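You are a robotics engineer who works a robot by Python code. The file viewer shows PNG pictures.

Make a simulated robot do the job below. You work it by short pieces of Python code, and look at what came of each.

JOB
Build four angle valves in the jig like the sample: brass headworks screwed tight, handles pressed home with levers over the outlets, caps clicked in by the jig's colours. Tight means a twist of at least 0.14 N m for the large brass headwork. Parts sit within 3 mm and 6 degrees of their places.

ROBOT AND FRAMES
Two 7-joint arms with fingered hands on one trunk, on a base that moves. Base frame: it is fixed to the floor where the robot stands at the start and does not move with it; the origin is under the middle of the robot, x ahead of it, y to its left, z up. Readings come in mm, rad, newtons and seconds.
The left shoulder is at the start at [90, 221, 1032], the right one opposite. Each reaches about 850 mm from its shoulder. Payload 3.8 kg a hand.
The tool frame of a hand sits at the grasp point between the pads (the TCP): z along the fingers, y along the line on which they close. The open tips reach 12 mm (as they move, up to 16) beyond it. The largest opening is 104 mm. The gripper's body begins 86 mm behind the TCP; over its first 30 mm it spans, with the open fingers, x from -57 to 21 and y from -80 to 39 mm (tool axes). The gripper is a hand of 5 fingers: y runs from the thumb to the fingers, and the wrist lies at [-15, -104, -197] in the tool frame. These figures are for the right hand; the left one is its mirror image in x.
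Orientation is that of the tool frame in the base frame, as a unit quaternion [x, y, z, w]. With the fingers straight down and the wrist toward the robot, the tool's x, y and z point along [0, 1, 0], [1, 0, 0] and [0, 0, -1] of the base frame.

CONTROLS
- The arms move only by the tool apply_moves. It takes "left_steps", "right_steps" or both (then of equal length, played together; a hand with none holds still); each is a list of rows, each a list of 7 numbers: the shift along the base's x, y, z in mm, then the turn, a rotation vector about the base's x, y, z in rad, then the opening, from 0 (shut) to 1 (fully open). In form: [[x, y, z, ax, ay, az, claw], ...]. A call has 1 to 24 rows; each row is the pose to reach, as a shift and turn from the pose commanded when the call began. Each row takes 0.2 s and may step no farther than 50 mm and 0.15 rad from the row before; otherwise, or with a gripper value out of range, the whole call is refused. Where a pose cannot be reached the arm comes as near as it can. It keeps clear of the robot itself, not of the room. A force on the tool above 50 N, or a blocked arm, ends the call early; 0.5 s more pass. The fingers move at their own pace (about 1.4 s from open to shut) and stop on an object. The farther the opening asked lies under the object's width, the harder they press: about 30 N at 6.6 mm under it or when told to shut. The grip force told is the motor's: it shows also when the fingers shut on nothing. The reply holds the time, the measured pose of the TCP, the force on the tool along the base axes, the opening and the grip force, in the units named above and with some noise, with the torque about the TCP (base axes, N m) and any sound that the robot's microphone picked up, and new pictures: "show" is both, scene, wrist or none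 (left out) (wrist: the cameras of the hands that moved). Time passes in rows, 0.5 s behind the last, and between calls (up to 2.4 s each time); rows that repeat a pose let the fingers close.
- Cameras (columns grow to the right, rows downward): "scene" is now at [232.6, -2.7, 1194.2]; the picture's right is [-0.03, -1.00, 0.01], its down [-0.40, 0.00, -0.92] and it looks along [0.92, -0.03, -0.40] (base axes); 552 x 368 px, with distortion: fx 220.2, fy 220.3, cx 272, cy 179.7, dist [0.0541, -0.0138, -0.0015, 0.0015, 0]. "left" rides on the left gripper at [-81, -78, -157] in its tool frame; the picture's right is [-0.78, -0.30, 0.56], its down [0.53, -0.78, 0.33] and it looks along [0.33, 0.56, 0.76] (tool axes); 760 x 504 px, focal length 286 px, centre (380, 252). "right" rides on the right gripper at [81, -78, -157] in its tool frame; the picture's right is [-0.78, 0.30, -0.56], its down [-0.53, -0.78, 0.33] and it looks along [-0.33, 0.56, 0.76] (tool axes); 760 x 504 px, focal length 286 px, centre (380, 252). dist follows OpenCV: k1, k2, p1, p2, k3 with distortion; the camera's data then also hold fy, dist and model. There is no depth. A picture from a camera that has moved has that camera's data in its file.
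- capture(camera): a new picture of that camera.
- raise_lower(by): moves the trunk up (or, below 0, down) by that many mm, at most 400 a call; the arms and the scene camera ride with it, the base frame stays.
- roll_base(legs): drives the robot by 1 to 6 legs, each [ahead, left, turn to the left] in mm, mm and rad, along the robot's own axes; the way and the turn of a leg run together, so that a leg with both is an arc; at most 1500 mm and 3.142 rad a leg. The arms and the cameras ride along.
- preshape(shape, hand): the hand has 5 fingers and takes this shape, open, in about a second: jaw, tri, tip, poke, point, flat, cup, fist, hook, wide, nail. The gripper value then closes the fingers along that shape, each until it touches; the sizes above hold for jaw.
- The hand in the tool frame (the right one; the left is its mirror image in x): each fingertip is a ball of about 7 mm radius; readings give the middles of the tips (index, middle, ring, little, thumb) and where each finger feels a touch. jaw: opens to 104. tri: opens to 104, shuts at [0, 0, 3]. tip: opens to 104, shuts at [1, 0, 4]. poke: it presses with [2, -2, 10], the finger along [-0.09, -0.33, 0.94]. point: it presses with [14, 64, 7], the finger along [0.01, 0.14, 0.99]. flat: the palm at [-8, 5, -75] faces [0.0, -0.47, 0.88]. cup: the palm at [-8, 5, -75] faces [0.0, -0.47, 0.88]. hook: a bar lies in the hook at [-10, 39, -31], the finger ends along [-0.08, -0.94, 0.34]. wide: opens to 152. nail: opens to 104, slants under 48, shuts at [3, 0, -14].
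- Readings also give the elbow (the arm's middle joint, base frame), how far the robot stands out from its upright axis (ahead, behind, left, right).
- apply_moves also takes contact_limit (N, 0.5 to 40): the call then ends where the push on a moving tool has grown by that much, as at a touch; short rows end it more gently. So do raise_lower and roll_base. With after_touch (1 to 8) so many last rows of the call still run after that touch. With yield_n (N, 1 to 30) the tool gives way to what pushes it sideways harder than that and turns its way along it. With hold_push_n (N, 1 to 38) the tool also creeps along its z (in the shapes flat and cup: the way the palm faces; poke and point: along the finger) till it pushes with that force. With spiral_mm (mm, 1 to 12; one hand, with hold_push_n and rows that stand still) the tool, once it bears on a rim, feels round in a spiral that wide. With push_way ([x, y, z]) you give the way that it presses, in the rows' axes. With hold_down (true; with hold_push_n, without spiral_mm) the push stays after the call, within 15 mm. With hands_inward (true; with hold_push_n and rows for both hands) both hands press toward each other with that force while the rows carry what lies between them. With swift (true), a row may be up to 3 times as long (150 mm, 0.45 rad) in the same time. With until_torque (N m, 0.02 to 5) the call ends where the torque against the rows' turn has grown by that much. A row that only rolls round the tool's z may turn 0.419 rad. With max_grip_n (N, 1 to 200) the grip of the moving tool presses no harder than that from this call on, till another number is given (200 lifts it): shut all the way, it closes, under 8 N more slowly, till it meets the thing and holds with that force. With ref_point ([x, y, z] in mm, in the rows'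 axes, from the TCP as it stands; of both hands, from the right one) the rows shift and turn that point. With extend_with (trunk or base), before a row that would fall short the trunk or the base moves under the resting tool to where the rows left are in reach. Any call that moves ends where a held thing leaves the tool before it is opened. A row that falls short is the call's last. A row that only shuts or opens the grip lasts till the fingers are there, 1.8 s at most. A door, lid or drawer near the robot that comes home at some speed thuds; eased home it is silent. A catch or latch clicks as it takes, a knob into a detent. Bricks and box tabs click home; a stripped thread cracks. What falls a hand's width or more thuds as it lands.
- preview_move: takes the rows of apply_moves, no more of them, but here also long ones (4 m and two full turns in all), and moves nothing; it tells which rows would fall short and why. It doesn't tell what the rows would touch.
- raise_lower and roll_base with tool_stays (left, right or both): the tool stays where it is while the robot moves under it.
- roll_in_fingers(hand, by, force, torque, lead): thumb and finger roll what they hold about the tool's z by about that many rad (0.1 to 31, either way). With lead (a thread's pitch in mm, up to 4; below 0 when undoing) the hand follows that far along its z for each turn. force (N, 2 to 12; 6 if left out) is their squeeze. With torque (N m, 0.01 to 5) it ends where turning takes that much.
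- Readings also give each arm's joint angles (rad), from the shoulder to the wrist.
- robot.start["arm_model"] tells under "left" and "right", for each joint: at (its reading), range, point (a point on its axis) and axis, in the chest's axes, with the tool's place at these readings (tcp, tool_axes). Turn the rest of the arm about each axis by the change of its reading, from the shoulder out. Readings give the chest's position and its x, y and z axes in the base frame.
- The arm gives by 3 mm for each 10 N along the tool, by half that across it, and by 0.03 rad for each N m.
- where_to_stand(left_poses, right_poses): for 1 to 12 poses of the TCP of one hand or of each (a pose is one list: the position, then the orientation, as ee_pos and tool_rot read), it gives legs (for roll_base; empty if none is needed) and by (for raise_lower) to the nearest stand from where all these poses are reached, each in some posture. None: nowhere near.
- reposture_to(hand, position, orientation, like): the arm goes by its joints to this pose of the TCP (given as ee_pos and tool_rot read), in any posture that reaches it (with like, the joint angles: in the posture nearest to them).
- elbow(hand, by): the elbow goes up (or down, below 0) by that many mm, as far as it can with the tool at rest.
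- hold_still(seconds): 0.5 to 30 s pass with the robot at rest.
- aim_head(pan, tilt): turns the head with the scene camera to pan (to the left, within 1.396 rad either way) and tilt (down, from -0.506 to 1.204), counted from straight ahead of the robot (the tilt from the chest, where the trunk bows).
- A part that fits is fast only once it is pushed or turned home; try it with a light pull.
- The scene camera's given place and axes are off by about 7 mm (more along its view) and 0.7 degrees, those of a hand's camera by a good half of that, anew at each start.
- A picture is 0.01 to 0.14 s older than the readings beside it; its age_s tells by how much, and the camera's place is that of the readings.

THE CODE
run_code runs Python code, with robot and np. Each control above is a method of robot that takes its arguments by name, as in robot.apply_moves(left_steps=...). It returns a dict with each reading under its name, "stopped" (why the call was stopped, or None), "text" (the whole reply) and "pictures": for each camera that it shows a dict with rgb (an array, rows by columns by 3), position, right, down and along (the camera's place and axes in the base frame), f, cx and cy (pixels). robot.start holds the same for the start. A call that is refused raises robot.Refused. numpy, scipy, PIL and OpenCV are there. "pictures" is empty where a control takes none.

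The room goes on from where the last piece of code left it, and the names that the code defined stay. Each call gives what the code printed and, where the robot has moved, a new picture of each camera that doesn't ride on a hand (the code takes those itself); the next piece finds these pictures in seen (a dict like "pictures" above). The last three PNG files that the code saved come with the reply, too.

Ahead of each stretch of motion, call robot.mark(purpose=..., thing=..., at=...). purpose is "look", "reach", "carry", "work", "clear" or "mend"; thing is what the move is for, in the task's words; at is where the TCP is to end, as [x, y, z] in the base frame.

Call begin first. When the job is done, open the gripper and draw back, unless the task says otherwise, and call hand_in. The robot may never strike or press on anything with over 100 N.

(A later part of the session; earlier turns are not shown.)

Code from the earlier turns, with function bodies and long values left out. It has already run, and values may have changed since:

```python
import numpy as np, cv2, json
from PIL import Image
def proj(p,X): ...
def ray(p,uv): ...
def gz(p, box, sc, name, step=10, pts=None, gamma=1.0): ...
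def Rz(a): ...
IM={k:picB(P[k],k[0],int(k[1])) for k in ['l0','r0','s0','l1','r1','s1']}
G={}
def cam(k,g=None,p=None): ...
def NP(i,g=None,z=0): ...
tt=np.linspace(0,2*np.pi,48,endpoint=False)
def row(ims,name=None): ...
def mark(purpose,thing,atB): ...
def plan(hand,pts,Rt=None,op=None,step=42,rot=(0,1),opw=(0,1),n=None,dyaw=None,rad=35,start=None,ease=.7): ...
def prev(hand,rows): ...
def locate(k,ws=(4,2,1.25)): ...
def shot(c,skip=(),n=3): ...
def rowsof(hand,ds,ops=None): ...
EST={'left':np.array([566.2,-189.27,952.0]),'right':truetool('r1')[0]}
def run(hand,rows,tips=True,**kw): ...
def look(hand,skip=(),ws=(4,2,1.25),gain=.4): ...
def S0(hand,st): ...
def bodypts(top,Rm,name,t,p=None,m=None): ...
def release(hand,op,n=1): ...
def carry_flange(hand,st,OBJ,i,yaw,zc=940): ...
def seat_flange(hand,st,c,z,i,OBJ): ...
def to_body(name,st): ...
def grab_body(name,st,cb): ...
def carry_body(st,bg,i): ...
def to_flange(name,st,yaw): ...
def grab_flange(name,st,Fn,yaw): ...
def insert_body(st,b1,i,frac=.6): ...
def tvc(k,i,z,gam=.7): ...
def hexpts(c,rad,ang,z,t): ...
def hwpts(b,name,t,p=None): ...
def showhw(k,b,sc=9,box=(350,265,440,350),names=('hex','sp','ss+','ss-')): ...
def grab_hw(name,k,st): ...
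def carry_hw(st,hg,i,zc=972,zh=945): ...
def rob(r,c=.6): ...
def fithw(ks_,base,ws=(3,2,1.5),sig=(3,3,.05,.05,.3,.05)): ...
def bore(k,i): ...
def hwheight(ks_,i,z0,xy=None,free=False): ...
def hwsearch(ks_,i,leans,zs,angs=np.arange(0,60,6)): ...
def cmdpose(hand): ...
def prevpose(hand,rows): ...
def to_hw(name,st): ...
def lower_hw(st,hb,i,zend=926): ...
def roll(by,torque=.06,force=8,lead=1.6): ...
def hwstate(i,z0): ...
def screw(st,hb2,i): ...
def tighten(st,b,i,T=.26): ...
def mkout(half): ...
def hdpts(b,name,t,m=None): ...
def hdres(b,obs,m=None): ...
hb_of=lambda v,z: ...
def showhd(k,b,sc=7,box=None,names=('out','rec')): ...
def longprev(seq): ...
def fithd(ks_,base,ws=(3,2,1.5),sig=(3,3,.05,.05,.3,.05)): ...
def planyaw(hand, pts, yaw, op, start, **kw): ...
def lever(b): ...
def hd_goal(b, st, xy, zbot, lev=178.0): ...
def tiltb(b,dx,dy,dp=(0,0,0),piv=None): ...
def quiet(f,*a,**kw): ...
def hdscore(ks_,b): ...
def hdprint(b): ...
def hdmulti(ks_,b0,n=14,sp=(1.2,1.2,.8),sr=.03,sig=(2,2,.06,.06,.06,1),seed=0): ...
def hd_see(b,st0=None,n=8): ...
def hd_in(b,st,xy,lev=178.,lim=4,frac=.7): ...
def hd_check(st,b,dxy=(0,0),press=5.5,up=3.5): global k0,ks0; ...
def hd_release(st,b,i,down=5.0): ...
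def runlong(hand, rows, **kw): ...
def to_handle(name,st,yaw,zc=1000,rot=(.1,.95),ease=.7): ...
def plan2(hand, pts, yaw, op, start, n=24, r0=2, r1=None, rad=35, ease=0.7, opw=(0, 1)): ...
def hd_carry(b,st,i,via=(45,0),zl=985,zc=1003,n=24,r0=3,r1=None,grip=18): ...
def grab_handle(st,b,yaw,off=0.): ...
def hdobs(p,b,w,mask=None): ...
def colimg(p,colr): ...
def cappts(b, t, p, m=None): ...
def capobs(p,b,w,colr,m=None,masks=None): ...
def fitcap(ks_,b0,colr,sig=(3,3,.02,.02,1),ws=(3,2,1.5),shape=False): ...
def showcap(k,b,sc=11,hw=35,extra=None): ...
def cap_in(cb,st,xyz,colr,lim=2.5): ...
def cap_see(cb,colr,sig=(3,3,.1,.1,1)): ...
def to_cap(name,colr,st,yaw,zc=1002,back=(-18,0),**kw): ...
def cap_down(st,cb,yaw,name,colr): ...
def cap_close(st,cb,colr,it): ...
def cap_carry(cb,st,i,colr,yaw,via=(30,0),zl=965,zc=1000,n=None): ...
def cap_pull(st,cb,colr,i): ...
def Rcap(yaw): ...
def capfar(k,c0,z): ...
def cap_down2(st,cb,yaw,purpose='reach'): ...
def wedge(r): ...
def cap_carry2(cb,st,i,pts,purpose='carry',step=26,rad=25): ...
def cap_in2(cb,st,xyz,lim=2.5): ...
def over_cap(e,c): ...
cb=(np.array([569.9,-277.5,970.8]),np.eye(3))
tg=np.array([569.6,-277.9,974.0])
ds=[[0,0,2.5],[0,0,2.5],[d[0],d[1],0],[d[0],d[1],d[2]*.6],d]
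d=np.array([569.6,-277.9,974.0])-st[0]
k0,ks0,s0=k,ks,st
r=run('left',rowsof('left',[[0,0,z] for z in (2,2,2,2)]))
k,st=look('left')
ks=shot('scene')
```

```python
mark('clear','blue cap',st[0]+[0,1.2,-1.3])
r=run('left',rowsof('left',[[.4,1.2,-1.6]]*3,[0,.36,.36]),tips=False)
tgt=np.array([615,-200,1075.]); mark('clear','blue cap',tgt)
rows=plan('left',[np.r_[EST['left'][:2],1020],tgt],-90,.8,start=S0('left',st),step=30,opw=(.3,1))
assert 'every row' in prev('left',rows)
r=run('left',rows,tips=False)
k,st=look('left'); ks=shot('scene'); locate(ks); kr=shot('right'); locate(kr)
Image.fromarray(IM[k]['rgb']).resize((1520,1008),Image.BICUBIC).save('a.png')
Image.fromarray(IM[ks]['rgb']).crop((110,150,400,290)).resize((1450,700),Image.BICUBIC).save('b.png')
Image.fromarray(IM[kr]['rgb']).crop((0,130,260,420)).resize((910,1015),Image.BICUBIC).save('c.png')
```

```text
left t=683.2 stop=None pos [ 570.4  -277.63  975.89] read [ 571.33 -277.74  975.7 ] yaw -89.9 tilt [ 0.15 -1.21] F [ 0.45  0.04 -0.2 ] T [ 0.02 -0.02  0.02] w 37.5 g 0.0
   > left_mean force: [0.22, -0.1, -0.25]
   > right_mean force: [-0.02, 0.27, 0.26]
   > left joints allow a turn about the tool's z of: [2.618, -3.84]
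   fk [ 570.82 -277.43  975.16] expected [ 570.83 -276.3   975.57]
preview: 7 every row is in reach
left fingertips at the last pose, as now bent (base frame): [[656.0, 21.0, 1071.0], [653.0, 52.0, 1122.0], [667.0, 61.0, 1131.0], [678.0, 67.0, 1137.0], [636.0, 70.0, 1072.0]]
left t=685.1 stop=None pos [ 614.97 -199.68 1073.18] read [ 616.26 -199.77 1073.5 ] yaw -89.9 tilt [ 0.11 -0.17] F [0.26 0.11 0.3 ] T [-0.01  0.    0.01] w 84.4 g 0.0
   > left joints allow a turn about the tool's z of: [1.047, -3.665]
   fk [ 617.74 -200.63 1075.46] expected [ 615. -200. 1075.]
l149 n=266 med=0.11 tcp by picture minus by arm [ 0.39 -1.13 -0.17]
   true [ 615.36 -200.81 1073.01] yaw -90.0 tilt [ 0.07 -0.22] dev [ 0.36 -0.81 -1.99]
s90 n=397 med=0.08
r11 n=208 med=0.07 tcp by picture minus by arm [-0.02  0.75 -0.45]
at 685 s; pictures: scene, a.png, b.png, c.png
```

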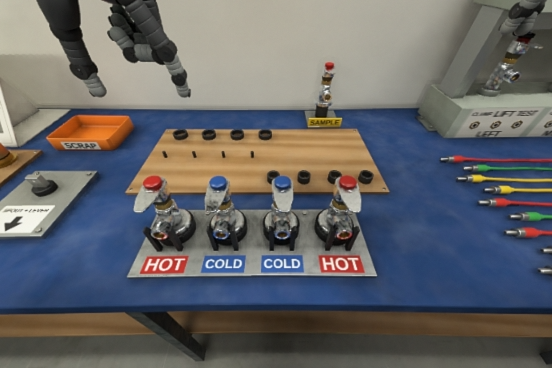

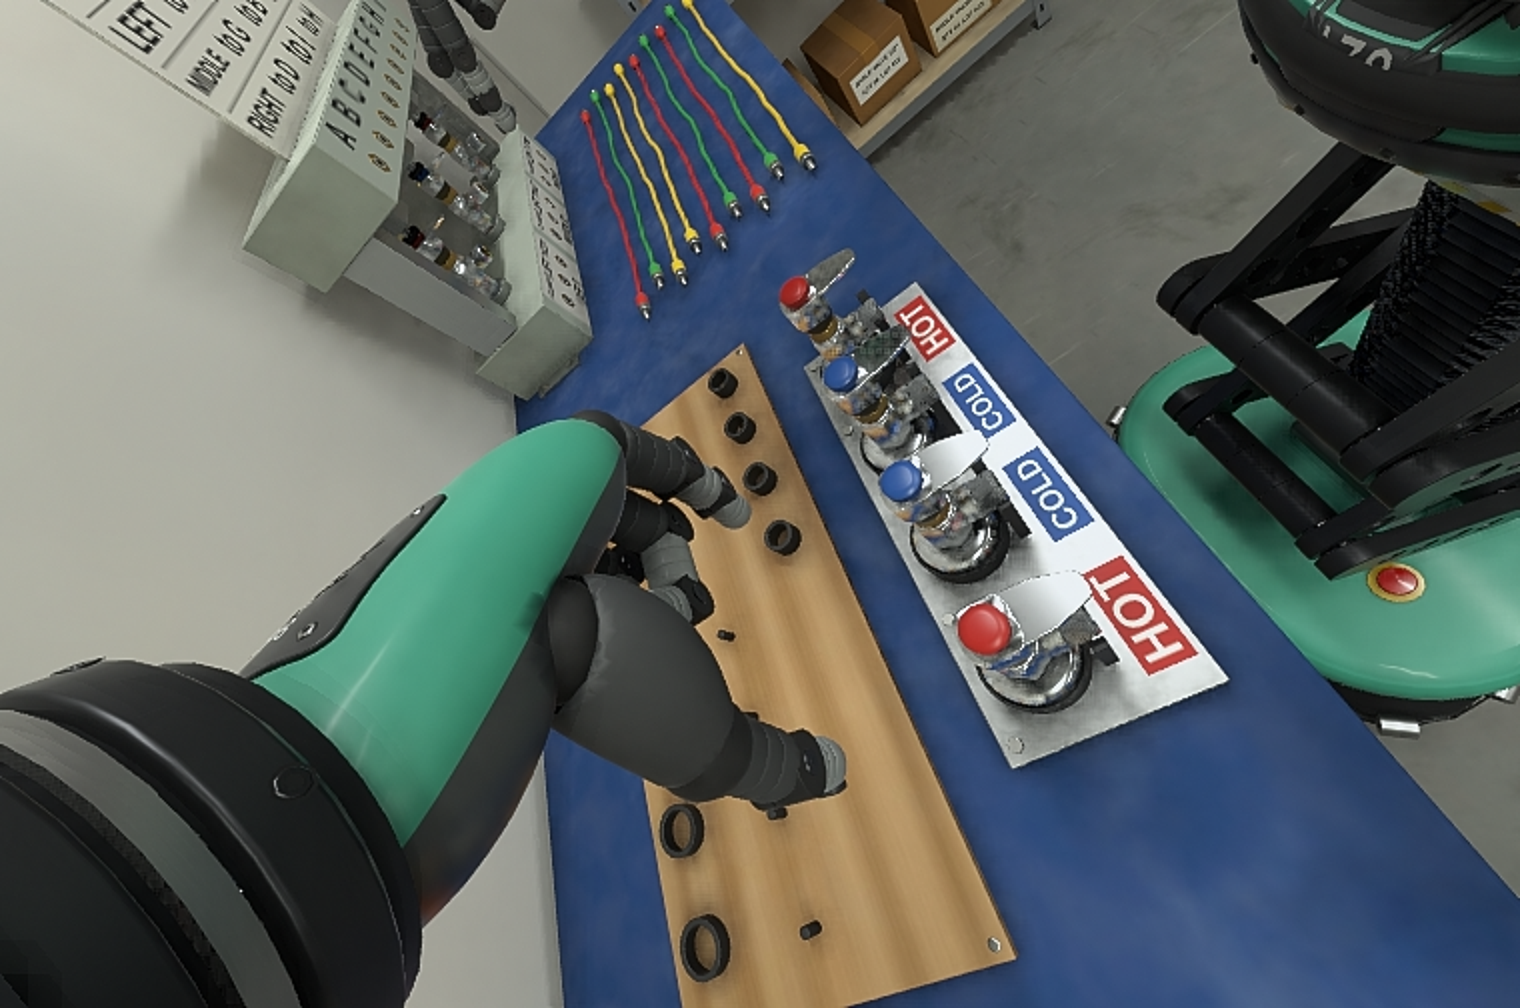

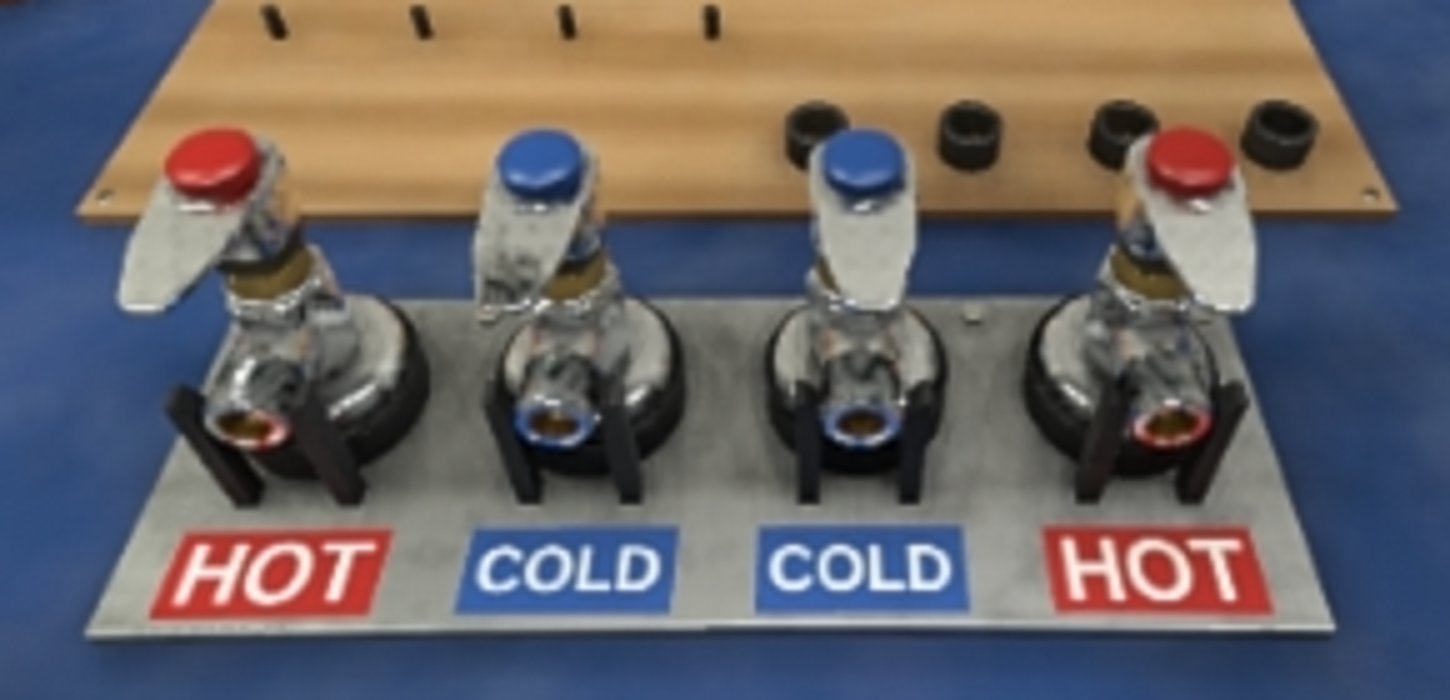

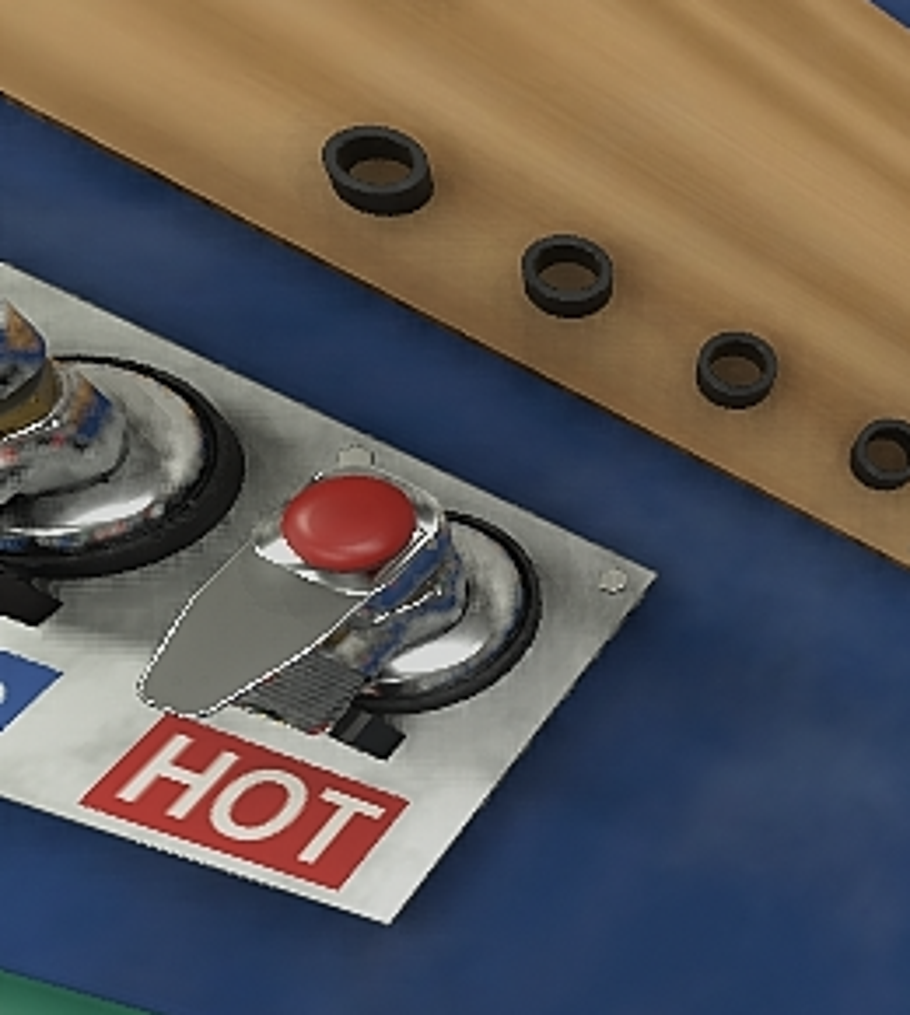

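```python
hdobs1=hdobs
def hdobs(p,b,w,mask=None):
    out=[]
    for o in hdobs1(p,b,w,mask):
        if o[1]=='rec': continue
        if o[1]=='out':
            X=hdpts(b,'out',o[2]); x=(X-b[0])@b[1][:,0]; ok=x>6
            o=(o[0],o[1],o[2][ok],o[3][ok],o[4][ok])
        if len(o[2]): out.append(o)
    return out
V={}; ims=[]
for i,cn in zip((1,2,3,4),('red','blue','blue','red')):
    print('--- valve',i,'nest',NP(i)[:2]); views=[k,ks]+([kr] if i==4 else [])
    c=fitcap(views,(np.r_[NP(i)[:2],971.],np.eye(3)),cn,sig=(2,2,.005,.005,1)); print('   cap off',c[0][:2]-NP(i)[:2])
    V[i]=hdmulti(views,hb_of([*c[0][:2],179],965.8),n=6,sp=(.2,.2,0),sr=.04,sig=(.3,.3,.01,.01,.1,.3))
    ims.append(showhd(k,V[i],6,names=('out',),box=tuple(int(x) for x in np.r_[proj(cam(k),V[i][0])[0]+[-22,-45],proj(cam(k),V[i][0])[0]+[62,39]])))
row(ims[:2],'a.png'); row(ims[2:],'b.png')
```

```text
--- valve 1 nest [ 570.21 -191.9 ]
CAP rim top [ 570.66 -192.3   970.89] lean [-0.13 -0.17] n [67, 72] med 0.18 
   cap off [ 0.46 -0.41]
scores [71, 71, 70, 70, 68, 54]
HANDLE top [ 570.81 -192.01  965.9 ] lean [-0.67 -0.25] lever 179.5 bottom [ 571.18 -191.88  934.4 ]
HANDLE top [ 570.8  -192.06  965.83] lean [-0.59 -0.62] lever 179.4 bottom [ 571.12 -191.72  934.34]
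--- valve 2 nest [ 569.94 -277.77]
CAP rim top [ 570.   -277.99  971.06] lean [-0.11 -0.08] n [62, 67] med 0.20 
   cap off [ 0.07 -0.22]
scores [53, 53, 53, 52, 52, 52]
HANDLE top [ 570.07 -277.51  966.16] lean [-0.86  0.42] lever 177.5 bottom [ 570.54 -277.74  934.67]
HANDLE top [ 570.08 -277.38  966.2 ] lean [-1.1   0.74] lever 177.8 bottom [ 570.68 -277.79  934.71]
--- valve 3 nest [ 569.67 -363.65]
CAP rim top [ 569.49 -363.25  971.45] lean [ 0.04 -0.03] n [61, 64] med 0.29 
   cap off [-0.18  0.4 ]
scores [63, 62, 62, 62, 60, 59]
HANDLE top [ 568.97 -363.35  965.77] lean [ 0.12 -0.13] lever 180.4 bottom [ 568.91 -363.28  934.27]
HANDLE top [ 569.05 -363.28  965.76] lean [-0.11  0.26] lever 180.6 bottom [ 569.11 -363.43  934.26]
--- valve 4 nest [ 569.4  -449.53]
CAP rim top [ 569.34 -448.84  971.03] lean [0.01 0.15] n [70, 66, 60] med 0.22 
   cap off [-0.06  0.69]
scores [85, 85, 85, 84, 83, 82]
HANDLE top [ 569.09 -448.98  965.73] lean [-0.47  0.43] lever 178.1 bottom [ 569.35 -449.22  934.23]
HANDLE top [ 569.07 -449.09  965.73] lean [-0.34 -0.06] lever 177.9 bottom [ 569.25 -449.05  934.23]
at 685 s; pictures: a.png, b.png
```

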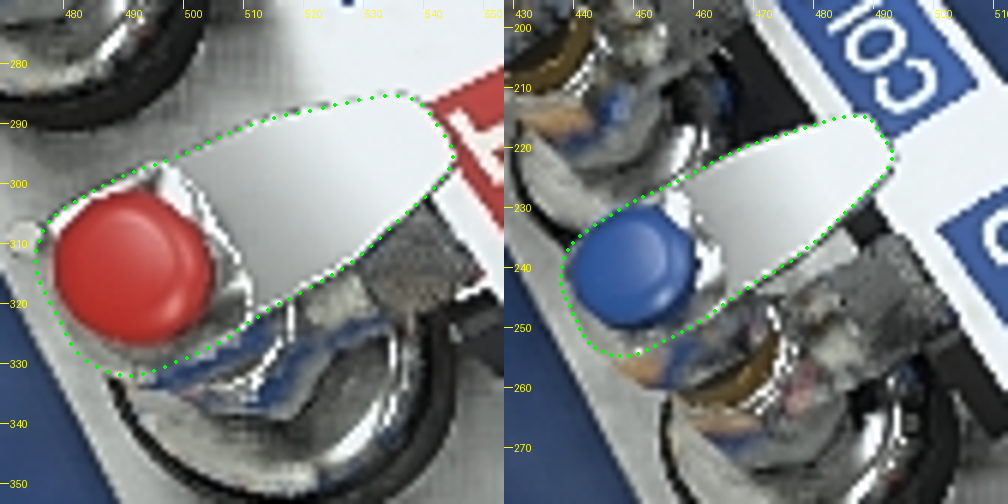

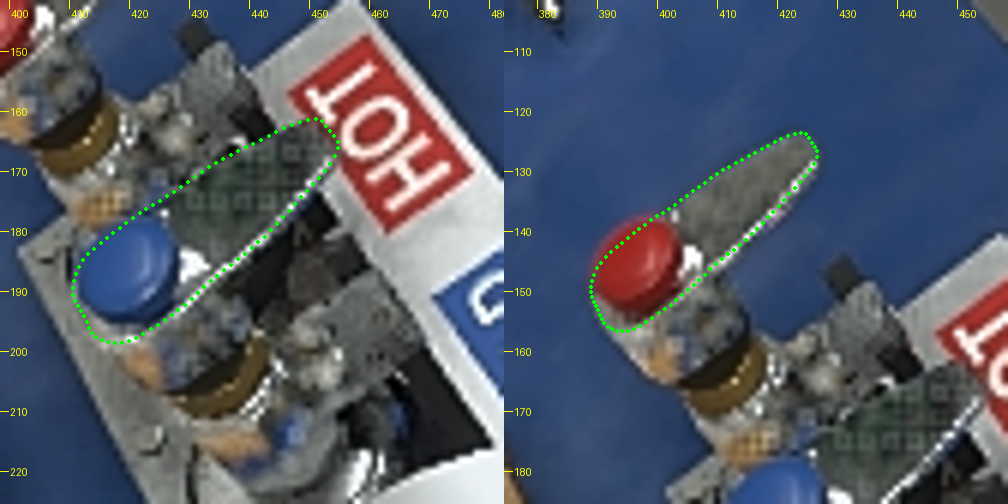

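```python
p=cam(ks); ims=[]
for i,uv in zip((1,2,3,4),[(158.1,235.1),(219.9,234.5),(281.7,234.5),(343.9,234.5)]):
    a=p['rgb'].astype(float); u0,v0=int(uv[0]),int(uv[1]); sub=a[v0-4:v0+5,u0-7:u0+8]
    m=((sub[...,0]-sub[...,2]>12)&(sub[...,1]-sub[...,2]>6)&(sub[...,0]<135)&(sub[...,0]<1.9*sub[...,1]))
    vv,uu=np.nonzero(m); c=np.array([uu.mean()+u0-7,vv.mean()+v0-4])
    X=bodypts(np.r_[NP(i)[:2],G['zbt']],Rz(np.radians(-90)),'outi',tt,p); X=X.mean(0) if X.mean(0)[0]<NP(i)[0] else bodypts(np.r_[NP(i)[:2],G['zbt']],Rz(np.radians(90)),'outi',tt,p).mean(0)
    d=ray(p,c); Y=p['position']+d*(X[0]-p['position'][0])/d[0]
    od=np.degrees(np.arctan2(Y[1]-NP(i)[1],Y[0]-NP(i)[0]))%360
    print(i,'outlet end',Y,'model',X,'outlet %.1f lever %.1f diff %.1f'%(od,lever(V[i]),lever(V[i])-od))
u=proj(cam(kr),np.array([952,-490,935.]))[0].astype(int)
row([gz(cam(kr),(u[0]-45,u[1]-50,u[0]+45,u[1]+50),7,None),gz(cam('l136'),(560,0,760,270),2.6,None)],'a.png')
```

```text
1 outlet end [ 530.69 -191.61  905.6 ] model [ 530.69 -191.9   905.61] outlet 179.6 lever 179.5 diff -0.1
2 outlet end [ 530.42 -277.29  905.96] model [ 530.42 -277.77  905.61] outlet 179.3 lever 177.5 diff -1.8
3 outlet end [ 530.15 -363.24  904.55] model [ 530.15 -363.65  905.61] outlet 179.4 lever 180.4 diff 1.0
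4 outlet end [ 529.88 -448.45  905.12] model [ 529.88 -449.53  905.61] outlet 178.4 lever 178.1 diff -0.3
at 685 s; pictures: a.png
```

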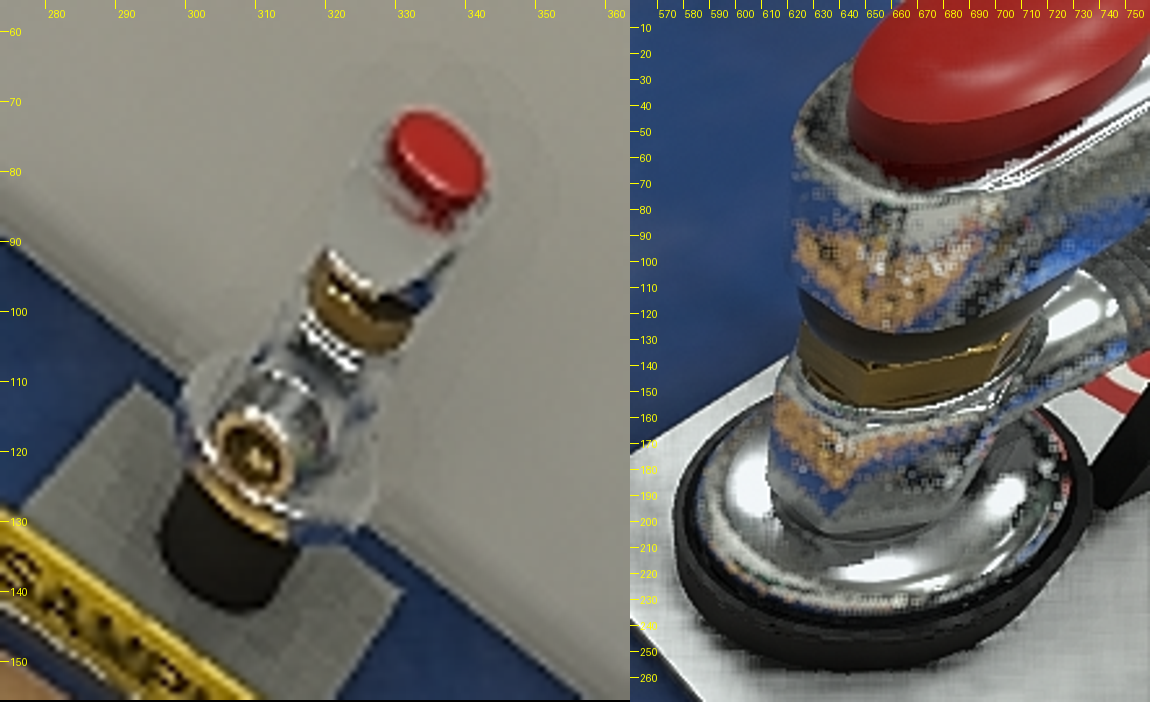

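Request:
hand_in()

```text
Handed in.
```

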